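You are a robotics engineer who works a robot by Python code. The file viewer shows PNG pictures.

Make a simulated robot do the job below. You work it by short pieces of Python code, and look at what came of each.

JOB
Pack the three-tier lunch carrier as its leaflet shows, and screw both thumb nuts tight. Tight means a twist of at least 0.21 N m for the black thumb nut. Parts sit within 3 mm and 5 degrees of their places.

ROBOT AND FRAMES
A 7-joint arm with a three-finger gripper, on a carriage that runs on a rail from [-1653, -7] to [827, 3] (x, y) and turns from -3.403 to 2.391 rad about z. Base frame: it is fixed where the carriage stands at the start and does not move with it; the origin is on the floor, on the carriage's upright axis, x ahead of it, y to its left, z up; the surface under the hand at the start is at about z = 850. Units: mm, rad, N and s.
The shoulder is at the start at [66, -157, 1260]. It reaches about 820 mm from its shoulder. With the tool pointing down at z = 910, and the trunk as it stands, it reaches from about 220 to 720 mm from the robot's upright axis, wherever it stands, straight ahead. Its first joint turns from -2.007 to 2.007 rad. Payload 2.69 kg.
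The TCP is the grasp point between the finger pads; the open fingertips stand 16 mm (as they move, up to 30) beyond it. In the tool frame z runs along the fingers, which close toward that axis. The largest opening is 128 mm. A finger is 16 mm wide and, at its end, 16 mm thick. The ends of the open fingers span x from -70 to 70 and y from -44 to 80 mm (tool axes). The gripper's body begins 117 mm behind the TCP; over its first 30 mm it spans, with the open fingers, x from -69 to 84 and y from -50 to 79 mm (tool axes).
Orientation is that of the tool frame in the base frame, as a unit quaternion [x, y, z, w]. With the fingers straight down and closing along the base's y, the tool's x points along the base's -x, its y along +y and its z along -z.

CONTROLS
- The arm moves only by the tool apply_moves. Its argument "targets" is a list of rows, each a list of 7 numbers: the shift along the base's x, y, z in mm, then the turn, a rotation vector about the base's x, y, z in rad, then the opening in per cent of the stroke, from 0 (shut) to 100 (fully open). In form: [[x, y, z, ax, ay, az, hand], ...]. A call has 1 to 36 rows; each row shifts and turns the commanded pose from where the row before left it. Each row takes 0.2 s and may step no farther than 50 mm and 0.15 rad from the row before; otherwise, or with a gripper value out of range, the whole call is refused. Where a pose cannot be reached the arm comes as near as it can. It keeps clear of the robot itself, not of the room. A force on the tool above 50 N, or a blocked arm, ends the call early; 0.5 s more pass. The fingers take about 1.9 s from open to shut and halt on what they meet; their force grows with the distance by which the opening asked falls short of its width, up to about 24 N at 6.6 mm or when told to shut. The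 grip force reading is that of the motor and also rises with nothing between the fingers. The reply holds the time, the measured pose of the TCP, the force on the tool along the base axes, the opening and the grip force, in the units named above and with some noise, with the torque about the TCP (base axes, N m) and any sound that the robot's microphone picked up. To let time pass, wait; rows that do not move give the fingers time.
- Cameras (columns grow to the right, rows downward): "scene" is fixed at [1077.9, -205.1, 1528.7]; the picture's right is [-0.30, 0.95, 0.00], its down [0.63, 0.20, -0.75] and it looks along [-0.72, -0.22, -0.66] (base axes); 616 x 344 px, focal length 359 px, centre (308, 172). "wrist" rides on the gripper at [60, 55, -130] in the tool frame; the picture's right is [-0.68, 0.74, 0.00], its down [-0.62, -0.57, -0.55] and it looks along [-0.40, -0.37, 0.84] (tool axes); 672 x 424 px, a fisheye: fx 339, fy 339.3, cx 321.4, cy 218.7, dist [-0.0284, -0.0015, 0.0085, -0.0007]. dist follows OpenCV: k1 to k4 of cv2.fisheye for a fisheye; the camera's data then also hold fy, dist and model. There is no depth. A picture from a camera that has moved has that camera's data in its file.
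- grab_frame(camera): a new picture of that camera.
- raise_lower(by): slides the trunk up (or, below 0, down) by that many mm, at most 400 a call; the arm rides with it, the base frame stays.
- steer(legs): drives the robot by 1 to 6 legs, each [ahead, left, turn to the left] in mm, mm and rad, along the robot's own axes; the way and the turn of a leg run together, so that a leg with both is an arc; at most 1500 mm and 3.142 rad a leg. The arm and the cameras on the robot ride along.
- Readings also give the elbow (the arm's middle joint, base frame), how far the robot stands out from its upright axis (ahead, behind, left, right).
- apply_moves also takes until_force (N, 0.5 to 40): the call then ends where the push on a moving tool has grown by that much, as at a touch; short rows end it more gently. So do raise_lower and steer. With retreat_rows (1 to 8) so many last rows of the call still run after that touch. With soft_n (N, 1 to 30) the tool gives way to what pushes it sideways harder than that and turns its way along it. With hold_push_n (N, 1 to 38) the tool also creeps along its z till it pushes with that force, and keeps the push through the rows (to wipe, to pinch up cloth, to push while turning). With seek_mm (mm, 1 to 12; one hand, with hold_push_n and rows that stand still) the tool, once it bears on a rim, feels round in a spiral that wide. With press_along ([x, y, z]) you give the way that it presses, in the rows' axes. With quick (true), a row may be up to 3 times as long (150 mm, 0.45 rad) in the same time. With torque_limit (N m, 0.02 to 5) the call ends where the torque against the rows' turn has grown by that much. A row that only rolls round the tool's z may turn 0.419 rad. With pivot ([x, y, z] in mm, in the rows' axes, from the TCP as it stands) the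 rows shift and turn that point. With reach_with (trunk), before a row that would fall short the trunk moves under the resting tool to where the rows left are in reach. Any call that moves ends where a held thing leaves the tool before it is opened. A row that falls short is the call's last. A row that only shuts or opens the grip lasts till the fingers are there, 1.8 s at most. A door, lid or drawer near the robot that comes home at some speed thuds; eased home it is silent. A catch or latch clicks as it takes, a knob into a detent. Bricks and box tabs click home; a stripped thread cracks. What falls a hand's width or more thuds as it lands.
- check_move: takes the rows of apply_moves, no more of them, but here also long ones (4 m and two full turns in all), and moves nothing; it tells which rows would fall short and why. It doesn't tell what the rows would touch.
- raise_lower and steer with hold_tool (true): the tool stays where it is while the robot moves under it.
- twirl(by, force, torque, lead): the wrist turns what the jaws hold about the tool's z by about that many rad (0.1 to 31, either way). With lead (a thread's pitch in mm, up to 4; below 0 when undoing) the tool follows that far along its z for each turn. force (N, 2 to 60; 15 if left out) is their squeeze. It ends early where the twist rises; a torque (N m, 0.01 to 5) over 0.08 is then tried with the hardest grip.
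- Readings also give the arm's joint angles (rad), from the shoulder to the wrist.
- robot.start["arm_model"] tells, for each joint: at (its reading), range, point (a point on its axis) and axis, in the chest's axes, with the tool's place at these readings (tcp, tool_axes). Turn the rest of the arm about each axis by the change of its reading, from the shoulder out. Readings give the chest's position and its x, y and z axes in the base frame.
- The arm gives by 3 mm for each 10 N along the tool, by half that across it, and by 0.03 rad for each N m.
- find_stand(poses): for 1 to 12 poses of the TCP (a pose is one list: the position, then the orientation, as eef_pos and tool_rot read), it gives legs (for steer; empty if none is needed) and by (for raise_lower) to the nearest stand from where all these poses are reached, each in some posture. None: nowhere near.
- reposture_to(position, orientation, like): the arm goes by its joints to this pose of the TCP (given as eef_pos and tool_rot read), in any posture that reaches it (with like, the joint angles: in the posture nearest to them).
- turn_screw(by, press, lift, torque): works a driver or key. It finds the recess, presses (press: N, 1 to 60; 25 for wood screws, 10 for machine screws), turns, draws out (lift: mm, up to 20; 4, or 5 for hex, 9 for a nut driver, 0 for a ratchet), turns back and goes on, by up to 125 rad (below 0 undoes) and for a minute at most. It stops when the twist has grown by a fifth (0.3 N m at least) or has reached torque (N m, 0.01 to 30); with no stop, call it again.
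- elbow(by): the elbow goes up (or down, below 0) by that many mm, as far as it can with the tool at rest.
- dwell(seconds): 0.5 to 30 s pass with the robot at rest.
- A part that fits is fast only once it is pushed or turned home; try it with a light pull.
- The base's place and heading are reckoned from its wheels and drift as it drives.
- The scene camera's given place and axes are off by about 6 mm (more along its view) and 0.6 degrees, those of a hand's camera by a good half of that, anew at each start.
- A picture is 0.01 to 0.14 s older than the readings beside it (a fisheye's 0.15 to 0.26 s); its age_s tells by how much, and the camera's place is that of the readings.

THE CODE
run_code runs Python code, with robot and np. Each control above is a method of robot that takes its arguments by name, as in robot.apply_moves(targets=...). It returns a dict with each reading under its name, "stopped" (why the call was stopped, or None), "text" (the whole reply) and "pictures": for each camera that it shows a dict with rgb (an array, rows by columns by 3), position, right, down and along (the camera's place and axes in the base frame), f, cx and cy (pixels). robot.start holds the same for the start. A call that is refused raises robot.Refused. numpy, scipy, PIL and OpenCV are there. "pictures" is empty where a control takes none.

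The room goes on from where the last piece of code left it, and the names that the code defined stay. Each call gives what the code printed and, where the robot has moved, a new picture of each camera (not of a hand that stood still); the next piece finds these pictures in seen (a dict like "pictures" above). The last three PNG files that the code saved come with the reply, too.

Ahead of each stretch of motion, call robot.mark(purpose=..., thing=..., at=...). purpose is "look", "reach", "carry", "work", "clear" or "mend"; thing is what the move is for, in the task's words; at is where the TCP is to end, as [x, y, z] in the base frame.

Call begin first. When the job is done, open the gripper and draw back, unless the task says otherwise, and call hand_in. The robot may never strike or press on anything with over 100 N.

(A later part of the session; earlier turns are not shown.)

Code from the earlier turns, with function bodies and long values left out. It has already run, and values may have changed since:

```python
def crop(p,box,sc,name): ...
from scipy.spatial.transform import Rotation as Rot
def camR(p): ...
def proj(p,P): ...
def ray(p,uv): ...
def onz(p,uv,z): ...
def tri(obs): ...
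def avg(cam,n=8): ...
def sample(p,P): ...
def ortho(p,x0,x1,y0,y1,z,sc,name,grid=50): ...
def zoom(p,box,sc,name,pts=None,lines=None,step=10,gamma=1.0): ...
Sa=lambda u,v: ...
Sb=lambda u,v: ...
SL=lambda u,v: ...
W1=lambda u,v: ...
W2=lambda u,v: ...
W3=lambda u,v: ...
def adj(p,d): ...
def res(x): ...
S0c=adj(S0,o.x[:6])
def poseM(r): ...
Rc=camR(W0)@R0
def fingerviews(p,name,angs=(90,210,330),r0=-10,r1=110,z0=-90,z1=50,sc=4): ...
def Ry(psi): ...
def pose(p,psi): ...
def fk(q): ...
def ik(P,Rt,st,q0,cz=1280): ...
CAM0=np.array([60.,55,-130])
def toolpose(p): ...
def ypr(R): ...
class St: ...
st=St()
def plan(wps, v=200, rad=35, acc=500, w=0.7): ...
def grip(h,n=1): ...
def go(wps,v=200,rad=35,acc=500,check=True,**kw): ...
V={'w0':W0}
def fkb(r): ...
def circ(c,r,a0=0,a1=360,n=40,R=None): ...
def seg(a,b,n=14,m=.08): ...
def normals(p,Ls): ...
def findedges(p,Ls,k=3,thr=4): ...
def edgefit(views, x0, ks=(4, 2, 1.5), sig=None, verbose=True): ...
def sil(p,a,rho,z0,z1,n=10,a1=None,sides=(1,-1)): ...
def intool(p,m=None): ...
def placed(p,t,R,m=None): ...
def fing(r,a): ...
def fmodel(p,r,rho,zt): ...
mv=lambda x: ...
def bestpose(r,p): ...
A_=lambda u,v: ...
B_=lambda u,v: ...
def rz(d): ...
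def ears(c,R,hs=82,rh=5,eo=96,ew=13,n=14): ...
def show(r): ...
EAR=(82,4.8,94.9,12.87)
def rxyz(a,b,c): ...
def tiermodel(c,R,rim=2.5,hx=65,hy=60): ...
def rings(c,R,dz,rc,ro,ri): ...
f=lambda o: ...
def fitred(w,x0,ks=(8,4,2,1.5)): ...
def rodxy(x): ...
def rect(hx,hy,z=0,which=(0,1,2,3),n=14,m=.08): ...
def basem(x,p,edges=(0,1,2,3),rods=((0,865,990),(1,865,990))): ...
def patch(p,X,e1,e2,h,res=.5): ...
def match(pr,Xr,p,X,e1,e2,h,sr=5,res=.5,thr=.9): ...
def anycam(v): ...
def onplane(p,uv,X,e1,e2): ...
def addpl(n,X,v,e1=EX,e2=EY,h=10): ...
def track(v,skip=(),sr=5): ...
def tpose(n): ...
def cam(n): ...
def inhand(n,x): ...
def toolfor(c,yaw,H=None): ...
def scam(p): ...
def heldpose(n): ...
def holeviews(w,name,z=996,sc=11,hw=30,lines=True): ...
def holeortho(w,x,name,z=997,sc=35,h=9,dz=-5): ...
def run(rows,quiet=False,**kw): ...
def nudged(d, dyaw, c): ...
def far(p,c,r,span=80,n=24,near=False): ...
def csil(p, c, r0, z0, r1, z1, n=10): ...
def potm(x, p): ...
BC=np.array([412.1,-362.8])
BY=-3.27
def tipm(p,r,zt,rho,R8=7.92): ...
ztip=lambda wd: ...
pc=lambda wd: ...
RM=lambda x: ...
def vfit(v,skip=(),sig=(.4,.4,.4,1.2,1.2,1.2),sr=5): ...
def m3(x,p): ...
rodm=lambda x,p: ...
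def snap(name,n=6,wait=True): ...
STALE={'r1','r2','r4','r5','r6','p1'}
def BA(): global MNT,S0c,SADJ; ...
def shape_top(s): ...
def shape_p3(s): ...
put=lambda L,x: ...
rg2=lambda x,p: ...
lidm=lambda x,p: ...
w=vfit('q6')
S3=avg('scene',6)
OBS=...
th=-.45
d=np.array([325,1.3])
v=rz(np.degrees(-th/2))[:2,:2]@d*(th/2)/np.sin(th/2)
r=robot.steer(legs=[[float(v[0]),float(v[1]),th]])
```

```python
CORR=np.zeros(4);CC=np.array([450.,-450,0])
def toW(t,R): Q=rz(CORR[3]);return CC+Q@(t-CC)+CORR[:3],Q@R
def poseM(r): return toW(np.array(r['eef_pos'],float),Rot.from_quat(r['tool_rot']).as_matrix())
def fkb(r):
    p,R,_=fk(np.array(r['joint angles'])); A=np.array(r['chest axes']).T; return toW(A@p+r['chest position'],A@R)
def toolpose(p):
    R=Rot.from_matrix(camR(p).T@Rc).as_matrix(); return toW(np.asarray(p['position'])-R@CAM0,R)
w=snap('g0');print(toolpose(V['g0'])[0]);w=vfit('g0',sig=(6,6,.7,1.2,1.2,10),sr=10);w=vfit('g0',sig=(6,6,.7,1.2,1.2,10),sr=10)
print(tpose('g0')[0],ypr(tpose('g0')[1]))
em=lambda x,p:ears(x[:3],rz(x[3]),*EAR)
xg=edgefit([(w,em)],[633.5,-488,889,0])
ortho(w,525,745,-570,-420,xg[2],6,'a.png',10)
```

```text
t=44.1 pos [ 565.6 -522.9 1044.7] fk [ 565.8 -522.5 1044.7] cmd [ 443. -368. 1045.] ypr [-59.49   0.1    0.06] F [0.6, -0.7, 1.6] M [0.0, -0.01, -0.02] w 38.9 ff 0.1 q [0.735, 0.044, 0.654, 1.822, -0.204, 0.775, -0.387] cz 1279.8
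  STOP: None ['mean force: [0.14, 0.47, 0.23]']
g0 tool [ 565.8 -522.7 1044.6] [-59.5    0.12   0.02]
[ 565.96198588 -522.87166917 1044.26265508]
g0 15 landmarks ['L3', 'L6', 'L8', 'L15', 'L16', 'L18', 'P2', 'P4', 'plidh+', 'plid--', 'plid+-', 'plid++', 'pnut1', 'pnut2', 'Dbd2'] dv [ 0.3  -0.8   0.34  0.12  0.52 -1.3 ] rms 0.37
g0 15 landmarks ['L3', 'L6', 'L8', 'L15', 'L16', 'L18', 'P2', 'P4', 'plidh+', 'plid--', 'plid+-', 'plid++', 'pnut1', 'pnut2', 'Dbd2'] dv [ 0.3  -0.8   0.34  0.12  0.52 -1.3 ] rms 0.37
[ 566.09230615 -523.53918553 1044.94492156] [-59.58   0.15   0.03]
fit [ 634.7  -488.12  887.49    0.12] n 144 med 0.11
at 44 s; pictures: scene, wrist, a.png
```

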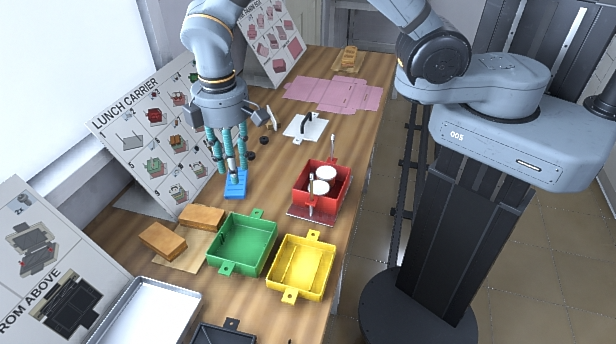

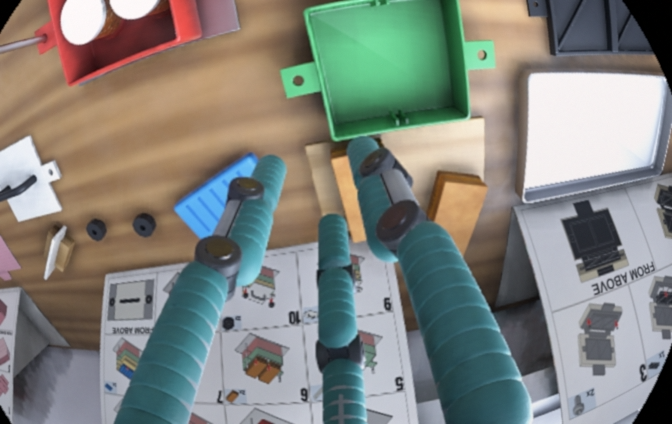

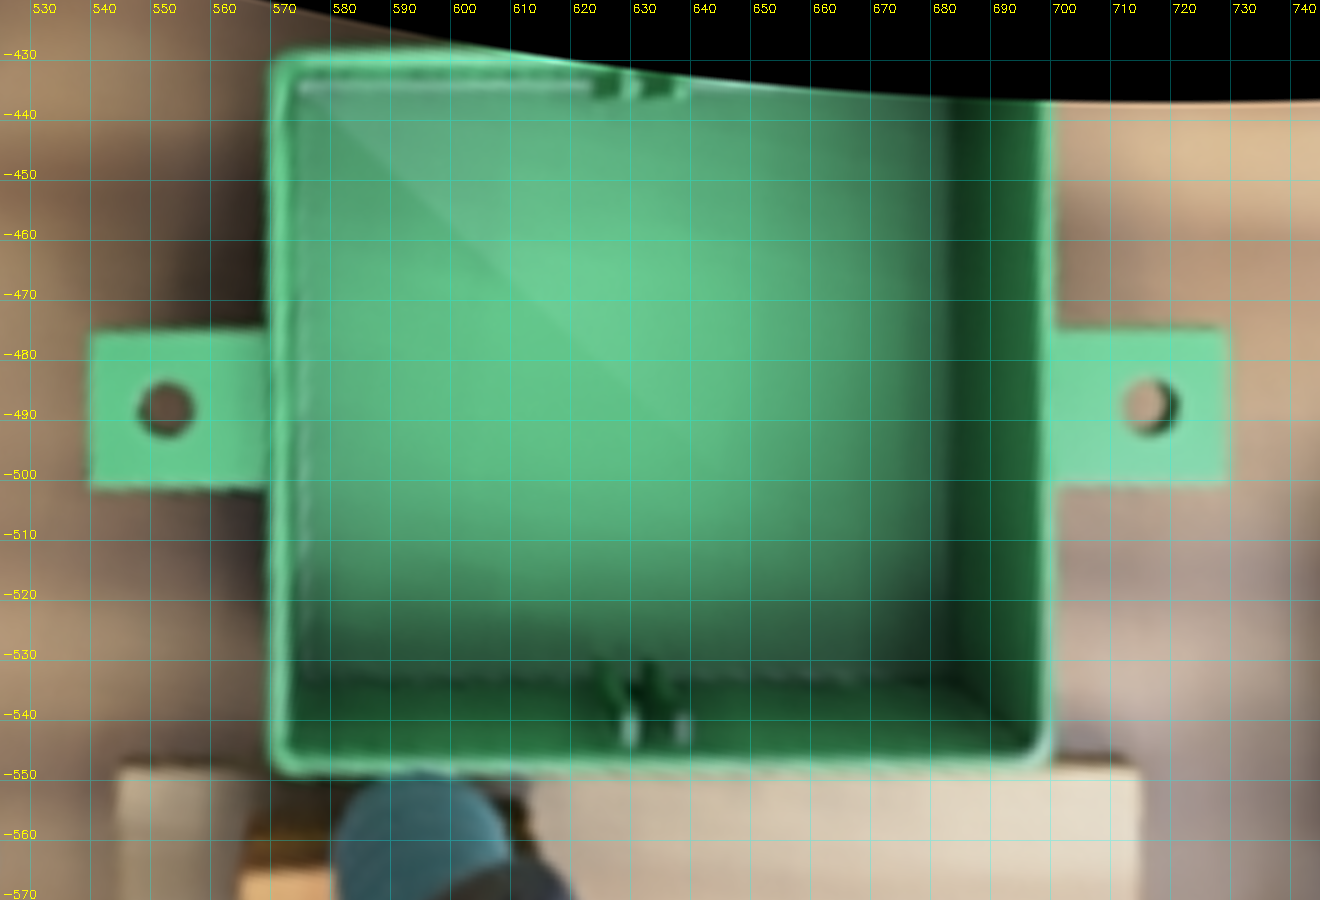

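```python
OBS+=track('g0');STALE.add('g0')
CORR=np.array([0,-.5,.2,0.])
st.p=np.array([565.8,-523.,1044.4]);st.R=Ry(-59.45)
def hw(): return st.r['gripper_width']
go([((650,-541,985),-59.9,29),((661.7,-543.2,935),)],v=160,rad=40)
w=snap('g1');w=vfit('g1')
xg=edgefit([(w,em)],[634,-488,888,0.1]);print(tpose('g1')[0])
ortho(w,525,745,-570,-420,xg[2],6,'a.png',10)
```

```text
t=45.9 pos [ 661.5 -544.4  936.4] fk [ 661.6 -543.4  935.6] cmd [ 661.7 -543.2  935. ] ypr [-60.     0.31  -0.08] F [0.3, -0.2, 0.3] M [0.02, -0.01, 0.03] w 38.9 ff 0.2 q [0.613, 0.014, 1.075, 1.452, -0.194, 0.716, -0.208] cz 1279.9
t=46.4 pos [ 661.  -544.3  936.5] fk [ 661.5 -543.6  936.1] cmd [ 661.7 -543.2  935. ] ypr [-60.     0.21  -0.14] F [0.5, -1.3, 0.9] M [0.02, -0.02, 0.01] w 38.9 ff 0.1 q [0.614, 0.014, 1.072, 1.456, -0.19, 0.712, -0.208] cz 1279.8
  STOP: None ['mean force: [-0.28, 0.55, -0.04]']
g1 tool [ 661.6 -544.2  936.1] [-60.03   0.17  -0.1 ]
g1 8 landmarks ['L0', 'L1', 'L2', 'L5', 'L15', 'L16', 'pnut2', 'Dbd2'] dv [ 0.22  0.34  0.07 -0.37  0.97 -1.77] rms 0.85
fit [ 635.01 -488.17  887.45    0.11] n 144 med 0.1
[ 661.86522405 -543.86260217  936.13198597]
at 46 s; pictures: scene, wrist, a.png
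```

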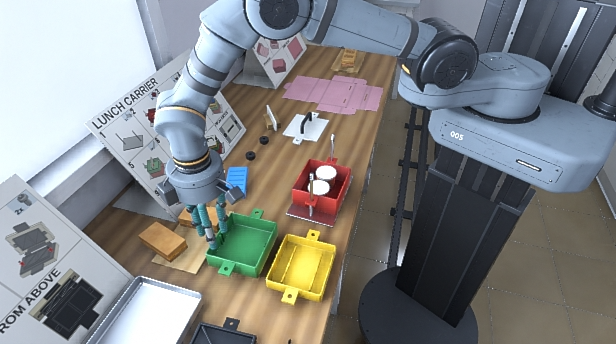

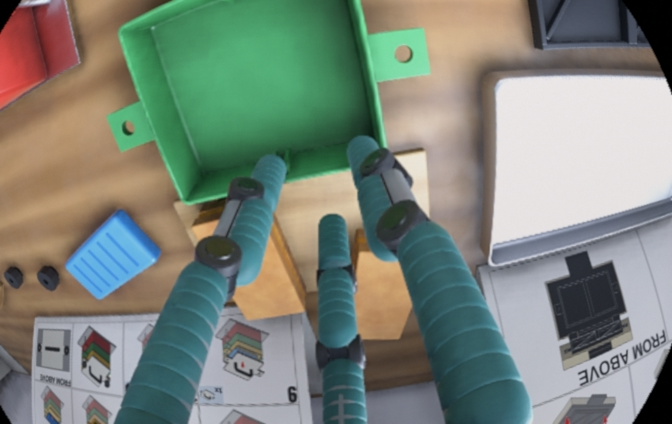

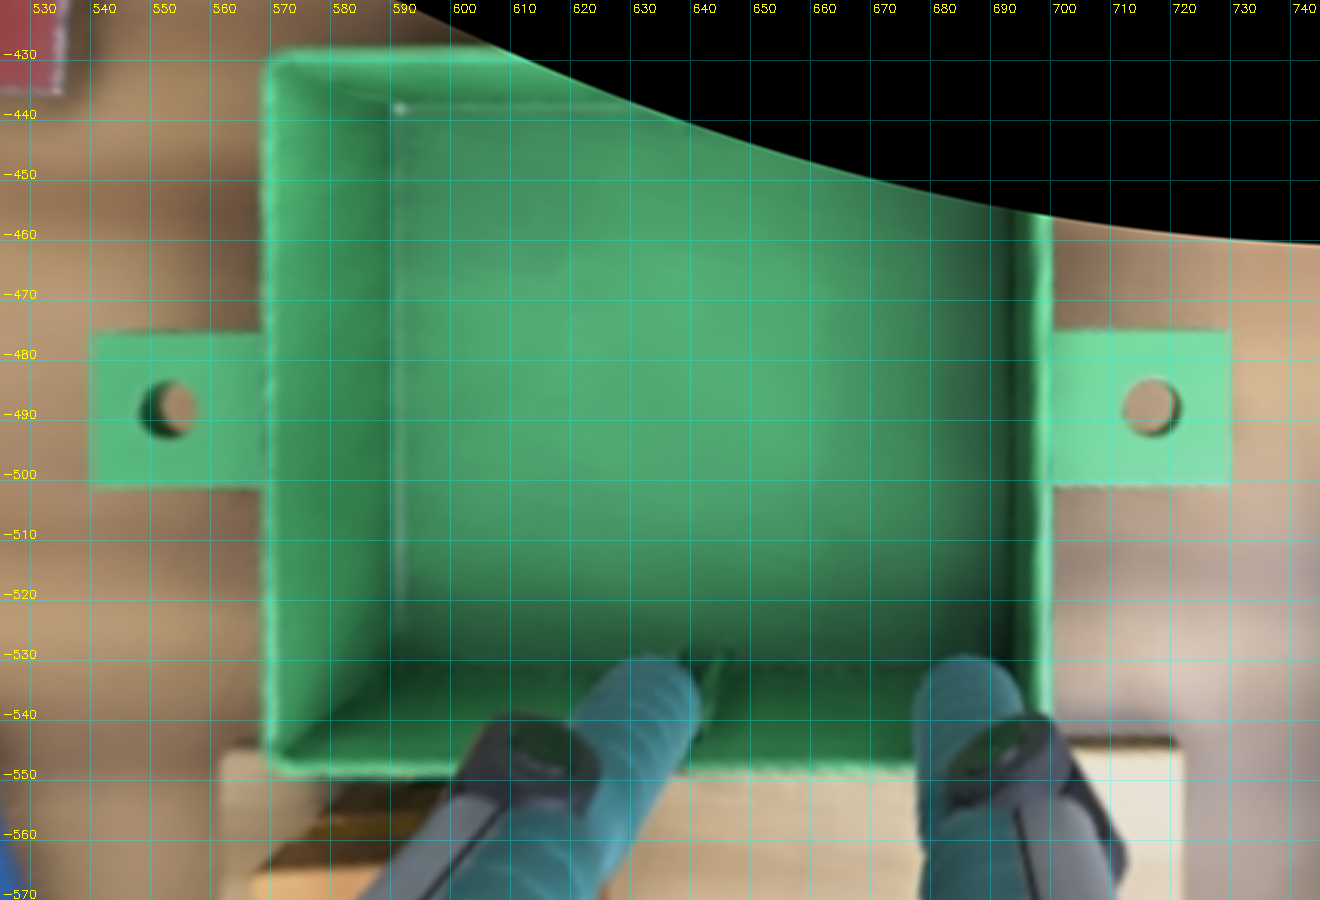

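```python
go([((662.5,-543.1,920),),((662.5,-543.1,892.5),)],v=70)
grip(0)
robot.mark(purpose='carry',thing='green tier',at=[436,-420,953])
go([((662.5,-543.1,950),),((640,-520,1030),-60.5)],v=150,rad=30)
w=snap('g2');SKIP=['pgrh'];w=vfit('g2',SKIP)
def gm(x,p,hx=64.2,hy=59.8,rim=3.):
    L=ears(np.zeros(3),np.eye(3),*EAR)+[seg((-hx,-52,rim),(-hx,-16,rim)),seg((-hx,16,rim),(-hx,52,rim)),seg((hx,-35,rim),(hx,-16,rim),8),seg((-20,-hy,rim),(-58,-hy,rim),10)]
    return [l@rxyz(*x[3:6]).T+x[:3] for l in L]
t,R=tpose('g2')
x=edgefit([(w,gm)],np.r_[t+[-27.1,56,-6],0,0,-.5],ks=(6,3,2,1.5));HELD=inhand('g2',x);print(HELD[0])
x=edgefit([(w,lambda x,p:gm(x,p)[:8])],x,ks=(2,1.5))
zoom(w,(40,0,480,280),3.2,'a.png',lines=gm(x,w))
```

```text
t=47.7 pos [ 662.2 -543.2  893.5] fk [ 663.1 -542.7  893.1] cmd [ 662.5 -543.1  892.5] ypr [-60.     0.16  -0.04] F [-0.2, 0.2, -0.7] M [-0.01, 0.0, 0.0] w 38.9 ff 0.2 q [0.607, 0.019, 1.194, 1.395, -0.173, 0.642, -0.187] cz 1279.9
t=48.6 pos [ 662.  -543.1  893.3] fk [ 663.  -542.5  892.8] cmd [ 662.5 -543.1  892.5] ypr [-60.     0.16  -0.04] F [0.1, 0.5, 0.4] M [-0.04, -0.01, 0.03] w 8.4 ff 23.5 q [0.607, 0.019, 1.194, 1.396, -0.173, 0.641, -0.187] cz 1279.8
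  STOP: None ['mean force: [0.03, 0.04, 0.1]']
t=50.4 pos [ 639.6 -519.7 1029.8] fk [ 639.7 -519.  1029.8] cmd [ 640. -520. 1030.] ypr [-60.51   0.04   0.16] F [0.4, -0.4, -1.8] M [-0.08, -0.06, -0.03] w 8.4 ff 23.6 q [0.618, 0.03, 0.757, 1.679, -0.215, 0.824, -0.257] cz 1279.8
t=50.9 pos [ 640.  -519.8 1029.5] fk [ 640.6 -519.5 1030.2] cmd [ 640. -520. 1030.] ypr [-60.51   0.04   0.16] F [-0.2, -1.1, -0.7] M [-0.08, -0.01, 0.0] w 8.4 ff 23.8 q [0.618, 0.028, 0.757, 1.677, -0.216, 0.824, -0.257] cz 1279.8
  STOP: None ['mean force: [-0.08, -0.48, -1.26]']
g2 tool [ 640.3 -519.8 1030. ] [-60.44   0.07   0.08]
g2 12 landmarks ['L0', 'L1', 'L2', 'L7', 'L15', 'L16', 'L18', 'L19', 'plidh+', 'plid+-', 'pnut1', 'pnut2'] dv [ 0.09  0.43  0.19  0.12  0.47 -1.33] rms 0.25
fit [ 613.19 -463.58 1024.8     0.39   -0.35   -0.49] n 183 med 0.12
[61.91701337  3.79506115  5.5227052 ]
fit [ 613.31 -463.6  1024.64    0.13   -0.21   -0.52] n 144 med 0.11
at 51 s; pictures: scene, wrist, a.png
```

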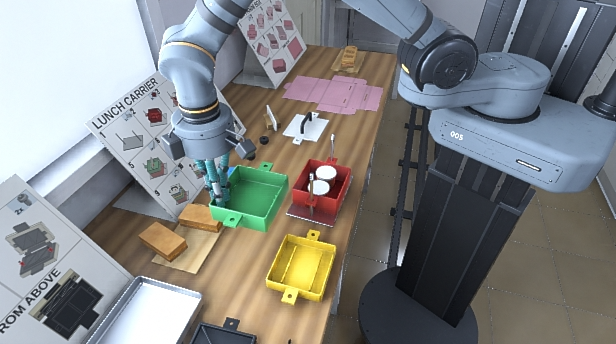

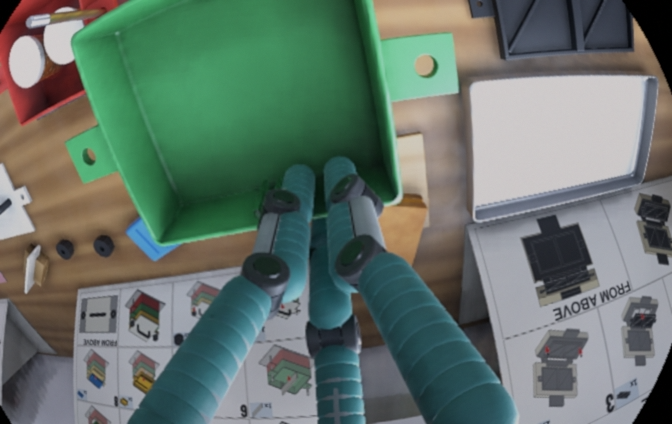

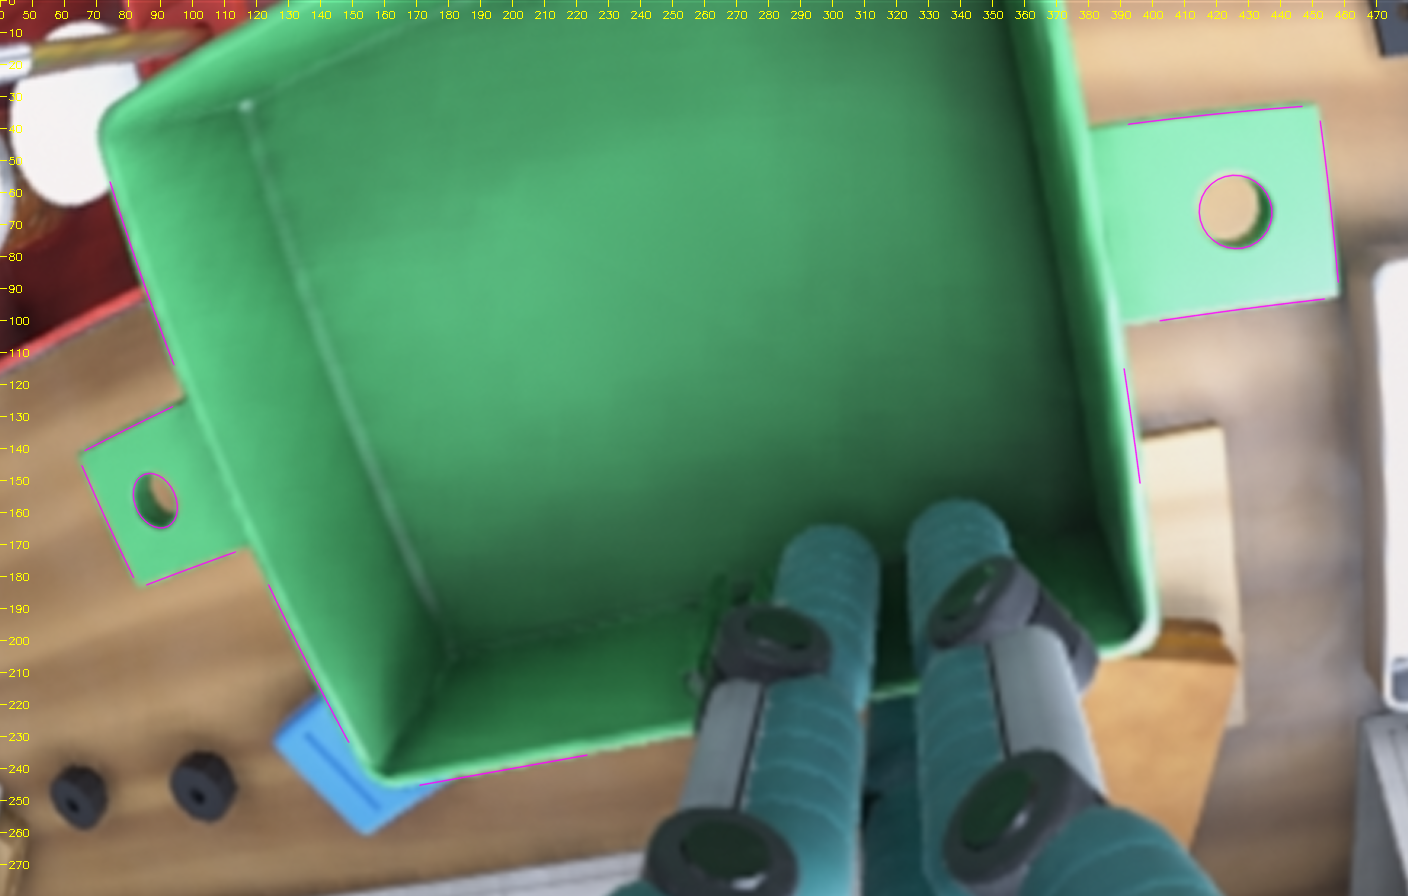

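```python
HELD=inhand('g2',x)
def level(c,yaw,H=None):
    # upright tool pose that puts the held thing's origin at c with that yaw
    H=HELD if H is None else H
    psi=ypr(toolfor(c,yaw,H)[1])[0];R=Ry(psi);return np.asarray(c,float)-R@H[0],R
BC=np.array([412.2,-362.8]);BY=-3.3
t,R=level(np.r_[BC,1004.3],BY);t=t+[-.1,-.3,-.2];print(t,ypr(R))
go([((595,-495,1055),-61.2),((t[0],t[1],1055),R),(t,R)],v=150,rad=25)
w=snap('g3');w=vfit('g3',SKIP)
em6=lambda x,p:ears(x[:3],rxyz(*x[3:6]),*EAR)
x=edgefit([(w,em6)],heldpose('g3'),ks=(3,2,1.5))
holeortho(w,x,'a.png',z=996.7);print(rodxy(np.r_[BC,0,BY]))
```

```text
[ 436.42278864 -420.09265115 1009.77802194] [-63.29   0.    -0.  ]
t=53.5 pos [ 435.7 -420.6 1009.7] fk [ 436.2 -420.9 1010.6] cmd [ 436.4 -420.1 1009.8] ypr [-63.44   0.45   0.14] F [0.2, -0.4, -1.2] M [-0.06, -0.04, 0.02] w 8.4 ff 24.0 q [0.848, 0.216, 0.508, 2.459, -0.084, 0.204, -0.426] cz 1279.9
t=54.0 pos [ 436.  -420.8 1009.7] fk [ 436.5 -420.6 1010.4] cmd [ 436.4 -420.1 1009.8] ypr [-63.44   0.55   0.2 ] F [0.3, 1.5, -1.3] M [-0.07, -0.03, 0.03] w 8.4 ff 23.7 q [0.848, 0.215, 0.508, 2.459, -0.084, 0.206, -0.426] cz 1279.8
  STOP: None ['mean force: [-0.09, 0.46, -1.47]']
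g3 tool [ 436.6 -421.2 1010.2] [-63.37   0.4    0.16]
g3 18 landmarks ['L2', 'L3', 'L5', 'L16', 'P0', 'P1', 'P2', 'P3', 'P4', 'plidh-', 'plidh+', 'plid-+', 'plid--', 'plid+-', 'plid++', 'Ktab', 'Dbd1', 'Dbd2'] dv [ 0.11 -0.04  0.24 -0.86 -0.76  0.09] rms 0.19
fit [ 412.68 -364.04 1004.8    -0.44    0.21   -3.54] n 144 med 0.11
[ 330.81 -359.   1000.1 ]
[ 494.5  -369.14  999.49]
[array([ 330.33597104, -358.07974979]), array([ 494.06402896, -367.52025021])]
at 54 s; pictures: scene, wrist, a.png
```

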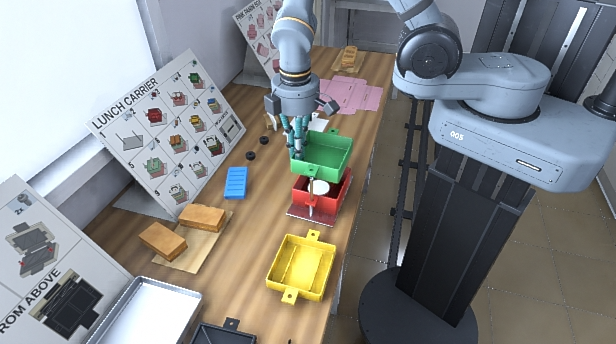

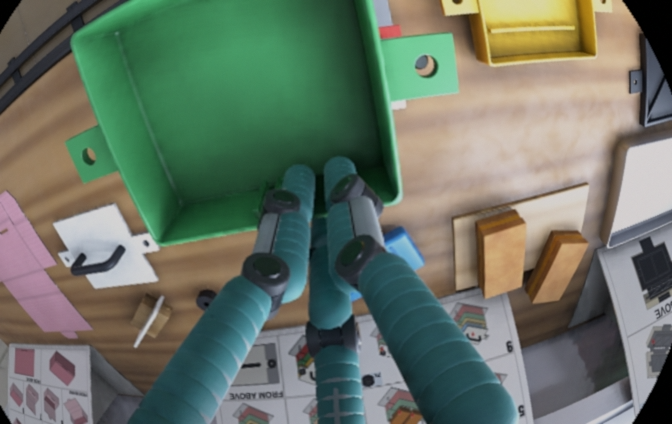

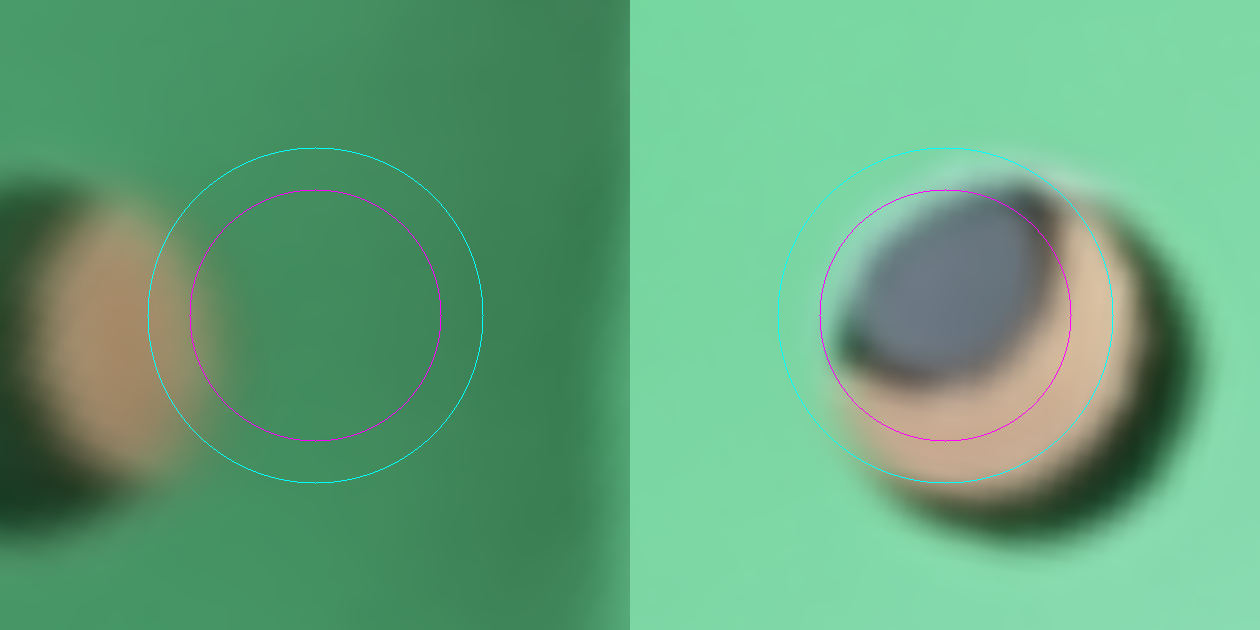

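```python
t,R=nudged((-.35,1.25,-1.3),.25,x[:3])
run(plan([(t,R)],v=30))
def chk(n,z=996.3,dz=-5):
    w=snap(n);w=vfit(n,SKIP);x=edgefit([(w,em6)],heldpose(n),ks=(3,2,1.5));holeortho(w,x,'a.png',z=z,dz=dz)
    print('to go',np.round(BC-x[:2],2),round(BY-x[5],2));return w,x
w,x=chk('g4')
```

```text
t=54.6 pos [ 435.8 -419.3 1009.9] fk [ 437.1 -419.7 1009. ] cmd [ 436.3 -418.7 1008.5] ypr [-63.19   0.29   0.18] F [-0.1, 0.4, -1.5] M [-0.11, -0.04, 0.01] w 8.4 ff 23.9 q [0.845, 0.218, 0.511, 2.466, -0.084, 0.192, -0.421] cz 1279.8
t=55.1 pos [ 435.5 -419.4 1010. ] fk [ 436.5 -419.2 1009.1] cmd [ 436.3 -418.7 1008.5] ypr [-63.34   0.35   0.08] F [-0.4, -0.6, -1.5] M [-0.1, -0.04, 0.0] w 8.4 ff 23.7 q [0.846, 0.218, 0.511, 2.466, -0.084, 0.194, -0.422] cz 1279.8
  STOP: None ['mean force: [-0.19, 0.06, -1.56]']
g4 tool [ 436.1 -419.9 1009.2] [-63.32   0.35   0.09]
g4 17 landmarks ['L2', 'L3', 'L5', 'L16', 'P0', 'P1', 'P2', 'P3', 'P4', 'plidh+', 'plid-+', 'plid--', 'plid+-', 'plid++', 'Ktab', 'Dbd1', 'Dbd2'] dv [ 0.34  0.82 -0.04  0.06 -0.75 -0.77] rms 0.14
fit [ 412.28 -361.86 1003.6    -0.43    0.08   -3.53] n 143 med 0.11
[ 330.43 -356.84  998.72]
[ 494.12 -366.95  998.48]
to go [-0.08 -0.94] 0.23
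at 55 s; pictures: scene, wrist, a.png
```

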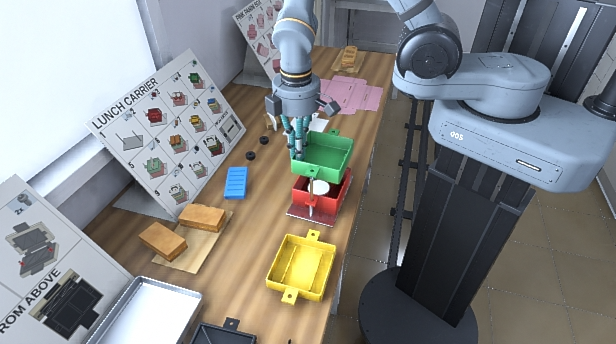

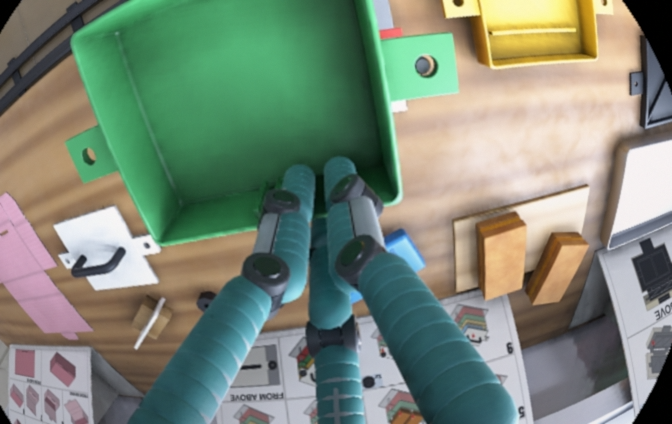

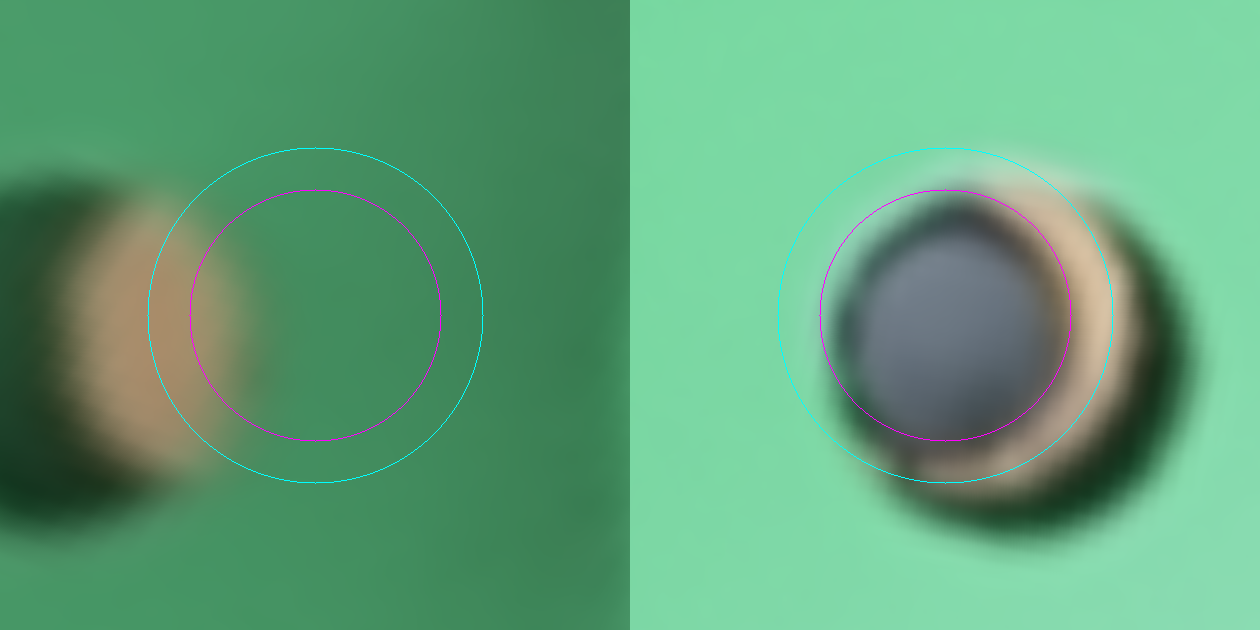

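```python
t,R=nudged((0,-.5,-1),.2,x[:3])
run(plan([(t,R)],v=30)+[[0,0,-2,0,0,0,0]]*2+[[0,0,-3.5,0,0,0,0]]*3,until_force=4)
w,x=chk('g5')
```

```text
t=56.8 pos [ 436.1 -420.2  994.2] fk [ 436.5 -420.1  993.7] cmd [ 436.5 -419.2  993. ] ypr [-62.77   0.35   0.08] F [0.4, -0.1, -0.5] M [-0.09, -0.05, 0.02] w 8.4 ff 24.4 q [0.84, 0.229, 0.574, 2.466, -0.08, 0.117, -0.398] cz 1279.8
t=57.3 pos [ 435.9 -419.8  993.8] fk [ 436.5 -419.5  993.1] cmd [ 436.5 -419.2  993. ] ypr [-62.93   0.32  -0.08] F [0.4, -0.6, -0.7] M [-0.07, -0.07, -0.07] w 8.4 ff 23.6 q [0.84, 0.229, 0.576, 2.468, -0.079, 0.113, -0.398] cz 1279.8
  STOP: None ['mean force: [-0.1, -0.66, -1.2]']
g5 tool [ 436.3 -419.8  993.5] [-62.92   0.29  -0.02]
g5 17 landmarks ['L2', 'L3', 'L16', 'P0', 'P1', 'P2', 'P3', 'P4', 'plidh+', 'plid-+', 'plid--', 'plid+-', 'plid++', 'B+-', 'Ktab', 'Dbd1', 'Dbd2'] dv [ 0.35  0.34 -0.04  0.26 -0.56 -0.45] rms 0.24
fit [ 412.17 -362.42  987.93   -0.04   -0.03   -3.26] n 134 med 0.17
[ 330.31 -357.76  982.89]
[ 494.04 -367.08  982.96]
to go [ 0.03 -0.38] -0.04
at 57 s; pictures: scene, wrist, a.png
```

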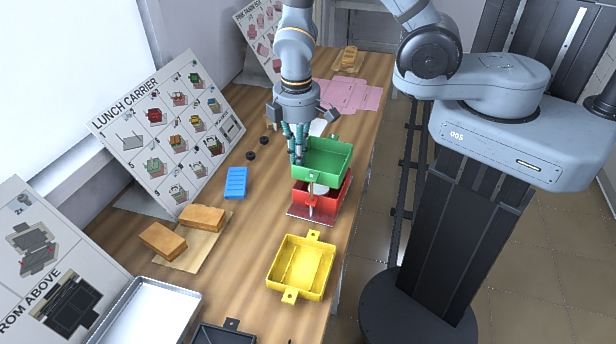

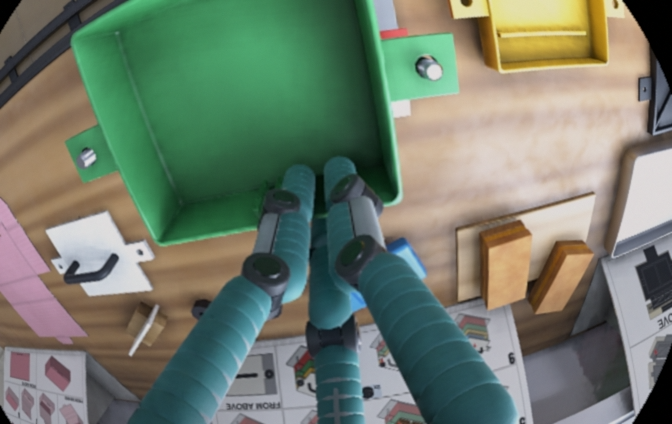

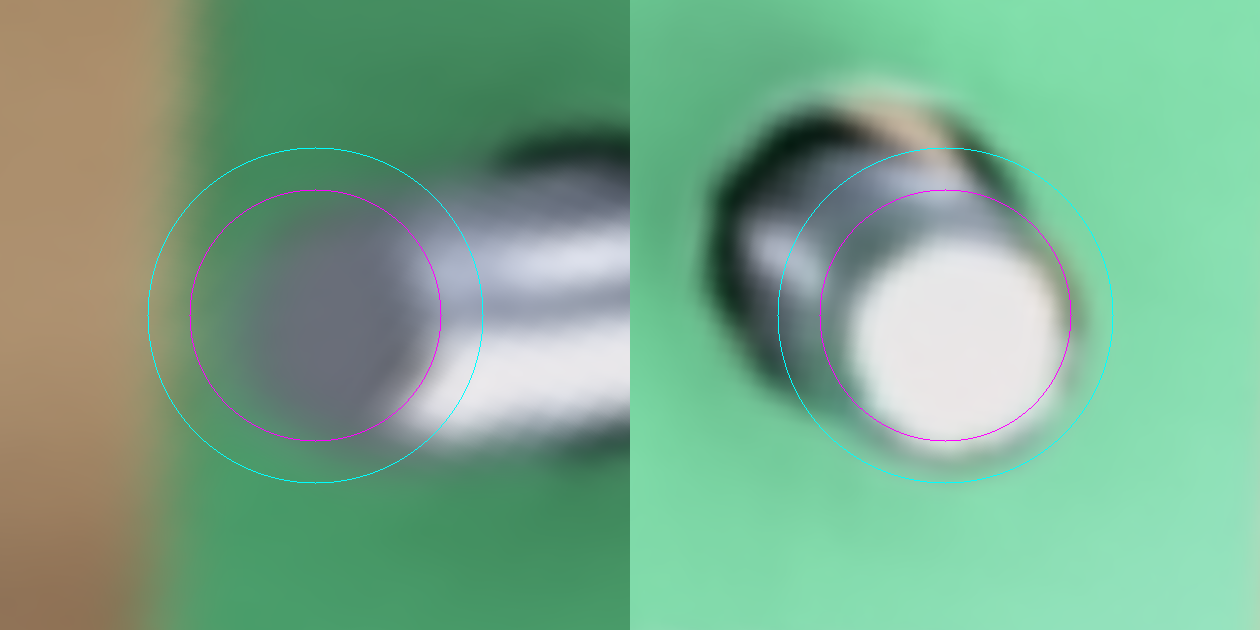

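```python
rows=[[0.03,-.07,-5,0,0,0,0]]*6+[[0,0,-3.5,0,0,0,0]]*5
print(robot.check_move(targets=rows)['text'])
run(rows,until_force=5)
w=snap('g6');w=vfit('g6',SKIP)
em6b=lambda x,p:[l for i,l in enumerate(ears(x[:3],rxyz(*x[3:6]),*EAR)) if i not in(0,4)]
x=edgefit([(w,em6b)],heldpose('g6'),ks=(3,2,1.5))
```

```text
every row is in reach
t=58.3 pos [ 436.2 -419.6  989.8] fk [ 436.5 -419.9  989.3] cmd [ 436.5 -419.2  989.6] ypr [-62.93   0.32  -0.08] F [0.0, 0.1, -1.3] M [-0.09, -0.01, -0.03] w 8.4 ff 23.9 q [0.833, 0.239, 0.592, 2.466, -0.098, 0.096, -0.375] cz 1279.8
  STOP: stopped in row 3: the force on the tool changed by as much as was asked; the commanded pose now lies on the row's line, as far along as the tool got ["stopped in row 3: the force on the tool changed by as much as was asked; the commanded pose now lies on the row's line, as far along as the tool got"]
t=58.8 pos [ 435.5 -419.7  989.8] fk [ 436.7 -419.7  989.8] cmd [ 436.5 -419.2  989.6] ypr [-62.83   0.41  -0.02] F [0.2, 0.0, -1.8] M [-0.04, 0.01, -0.01] w 8.4 ff 24.3 q [0.836, 0.234, 0.59, 2.466, -0.087, 0.099, -0.386] cz 1279.8
  STOP: None ['mean force: [0.01, -0.51, -1.39]']
g6 tool [ 436.3 -420.   989.7] [-62.78   0.32  -0.01]
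g6 17 landmarks ['L2', 'L3', 'L16', 'P0', 'P1', 'P2', 'P3', 'P4', 'plidh-', 'plidh+', 'plid-+', 'plid--', 'plid+-', 'plid++', 'Ktab', 'Dbd1', 'Dbd2'] dv [ 0.39  0.5   0.42 -0.05 -0.48 -0.58] rms 0.21
fit [ 411.94 -362.42  983.75   -0.81   -0.72   -3.21] n 81 med 0.11
at 59 s; pictures: scene, wrist
```

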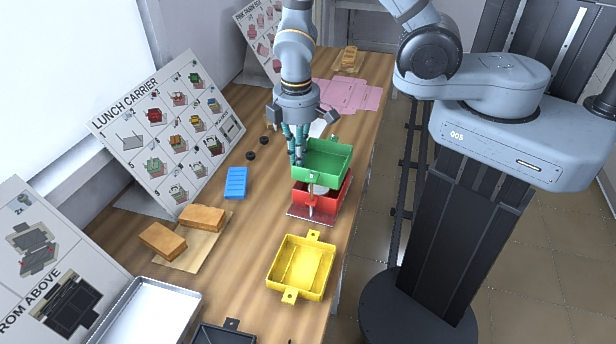

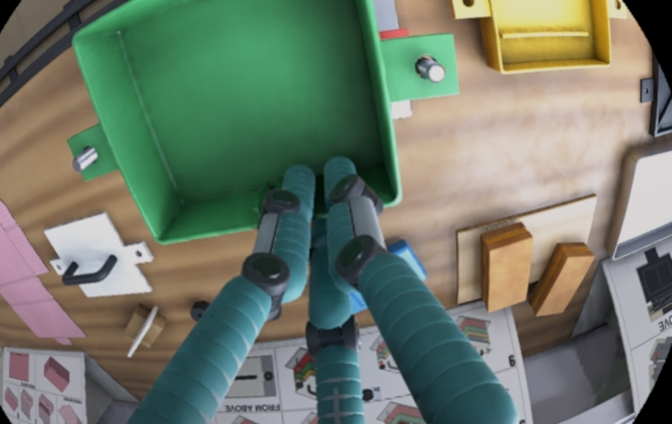

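```python
x=edgefit([(w,lambda x,p:em6b(x,p)+gm(x,p)[8:])],x,ks=(2,1.5))
for n in('g5',):edgefit([(cam(n),lambda x,p:em6b(x,p)+gm(x,p)[8:])],heldpose(n),ks=(2,1.5))
holeortho(w,x,'a.png',z=996.3)
holeortho(w,x,'b.png',z=x[2],dz=0)
holeviews(w,'c.png',lines=False)
```

```text
fit [ 411.65 -362.39  984.06    0.03   -1.01   -3.15] n 119 med 0.19
fit [ 412.1  -362.4   988.02    0.     -0.11   -3.22] n 122 med 0.13
[ 329.88 -357.89  977.62]
[ 493.6  -366.89  980.5 ]
[ 329.79 -357.89  982.62]
[ 493.52 -366.89  985.5 ]
at 59 s; pictures: a.png, b.png, c.png
```

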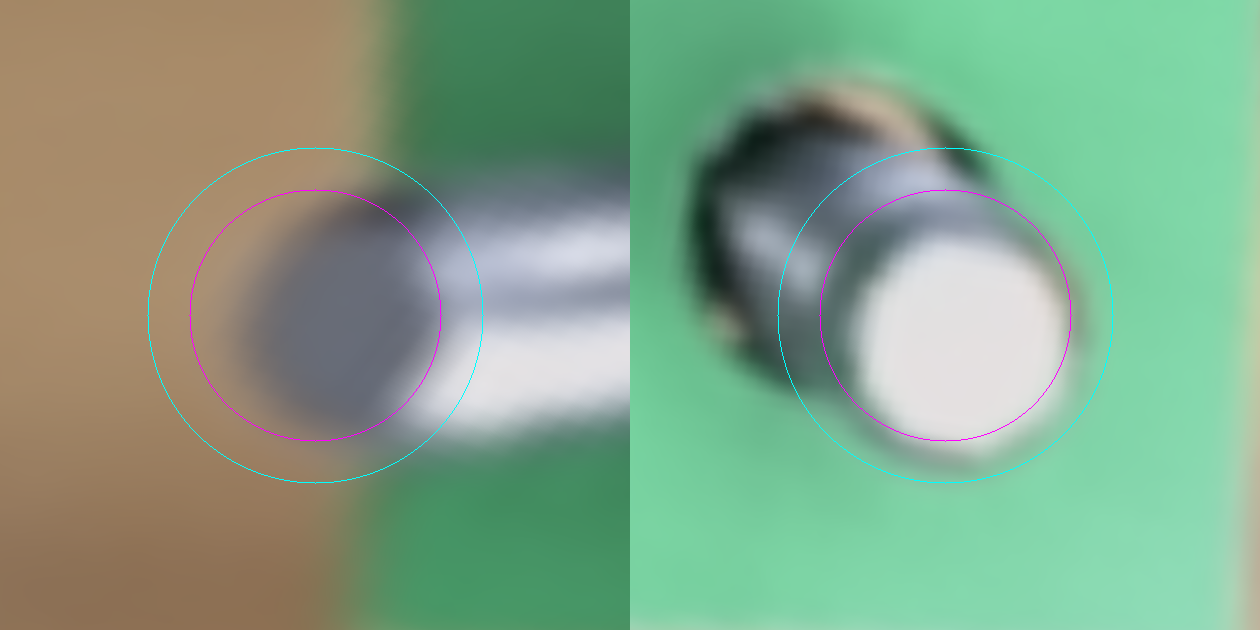

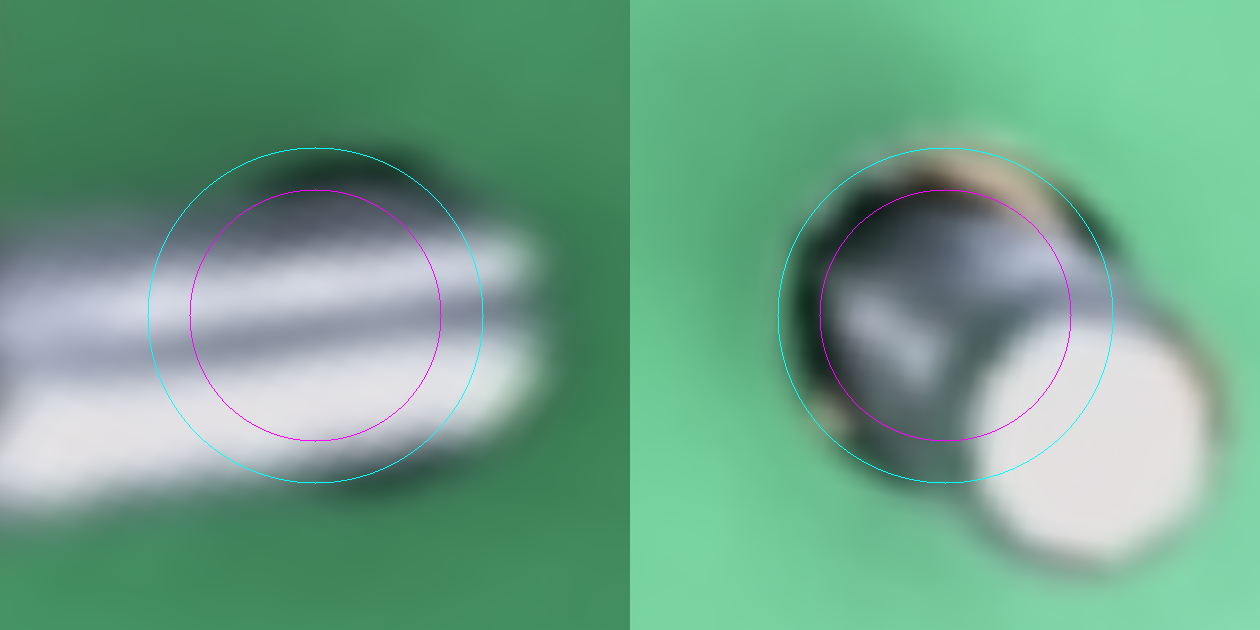

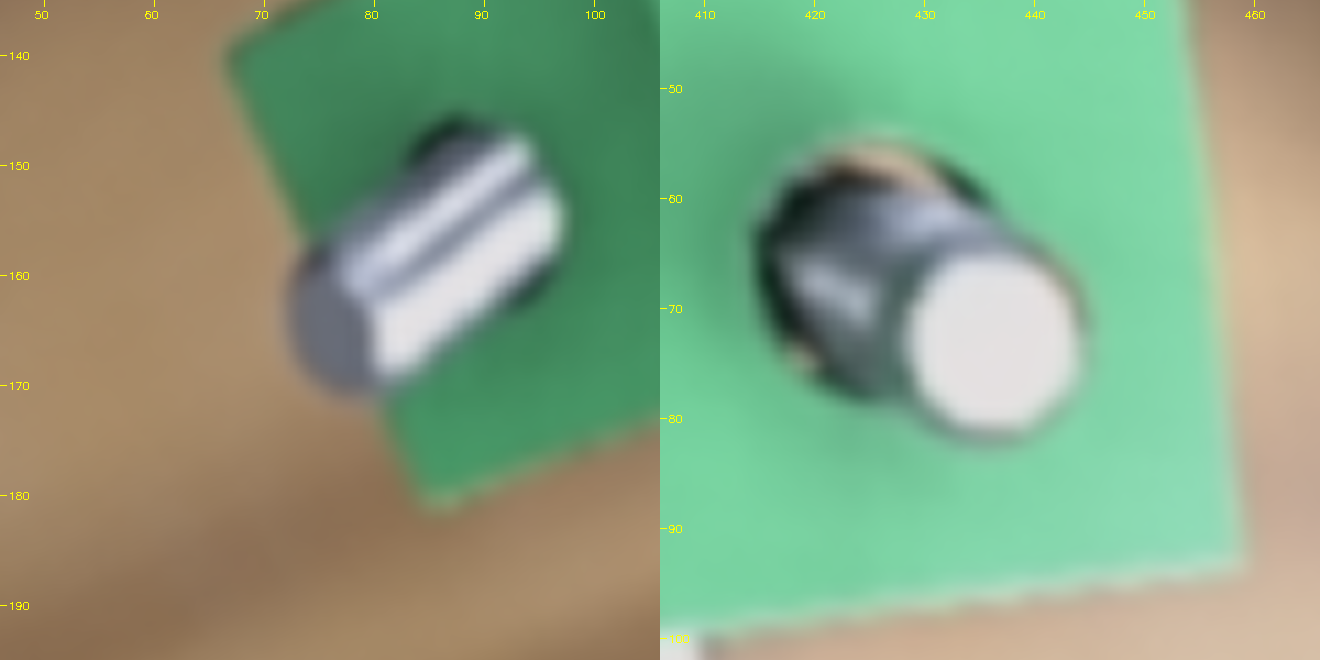

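```python
HELD=inhand('g6',x)
t,R=nudged((.5,-.85,.7),-.15,x[:3])
c=np.array([494,-367.5,983]);Q=rxyz(0,.6,0);t=c+Q@(t-c);R=Q@R
rows=plan([(t,R)],v=30)+[[0,0,0,0,0,0,0],[0,0,-2,0,0,0,0],[0,0,-3,0,0,0,0]]+[[0,0,-5,0,0,0,0]]*5+[[0,0,-3,0,0,0,0]]*5
run(rows,until_force=5)
w=snap('g7');w=vfit('g7',SKIP)
gm2=lambda x,p:em6b(x,p)+gm(x,p)[8:]
x=edgefit([(w,gm2)],heldpose('g7'),ks=(4,2,1.5))
```

```text
t=61.9 pos [ 436.7 -420.9  957.6] fk [ 436.3 -420.5  957. ] cmd [ 437.  -420.1  957.3] ypr [-62.93   0.86   0.13] F [-0.6, 0.3, 0.2] M [-0.05, 0.06, -0.01] w 8.4 ff 23.7 q [0.593, 0.604, 0.738, 2.372, -0.459, 0.044, -0.108] cz 1279.7
  STOP: stopped in row 13: the force on the tool changed by as much as was asked; the commanded pose now lies on the row's line, as far along as the tool got ["stopped in row 13: the force on the tool changed by as much as was asked; the commanded pose now lies on the row's line, as far along as the tool got"]
t=62.4 pos [ 436.8 -420.6  957.8] fk [ 436.2 -420.7  957.1] cmd [ 437.  -420.1  957.3] ypr [-62.93   0.77   0.07] F [1.1, -0.2, -0.8] M [-0.12, 0.0, -0.04] w 8.4 ff 23.8 q [0.592, 0.609, 0.737, 2.375, -0.461, 0.038, -0.108] cz 1279.8
  STOP: None ['mean force: [0.28, -0.19, -1.08]']
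g7 tool [ 436.5 -421.1  957.4] [-62.96   0.81   0.05]
g7 14 landmarks ['L2', 'L16', 'P0', 'P1', 'P2', 'P3', 'P4', 'plidh+', 'plid-+', 'plid--', 'plid+-', 'plid++', 'Dbd1', 'Dbd2'] dv [-0.17  0.47  0.13  0.04  0.75 -2.15] rms 0.22
fit [ 411.   -363.15  952.34   -0.19   -1.1    -3.21] n 124 med 0.27
at 62 s; pictures: scene, wrist
```

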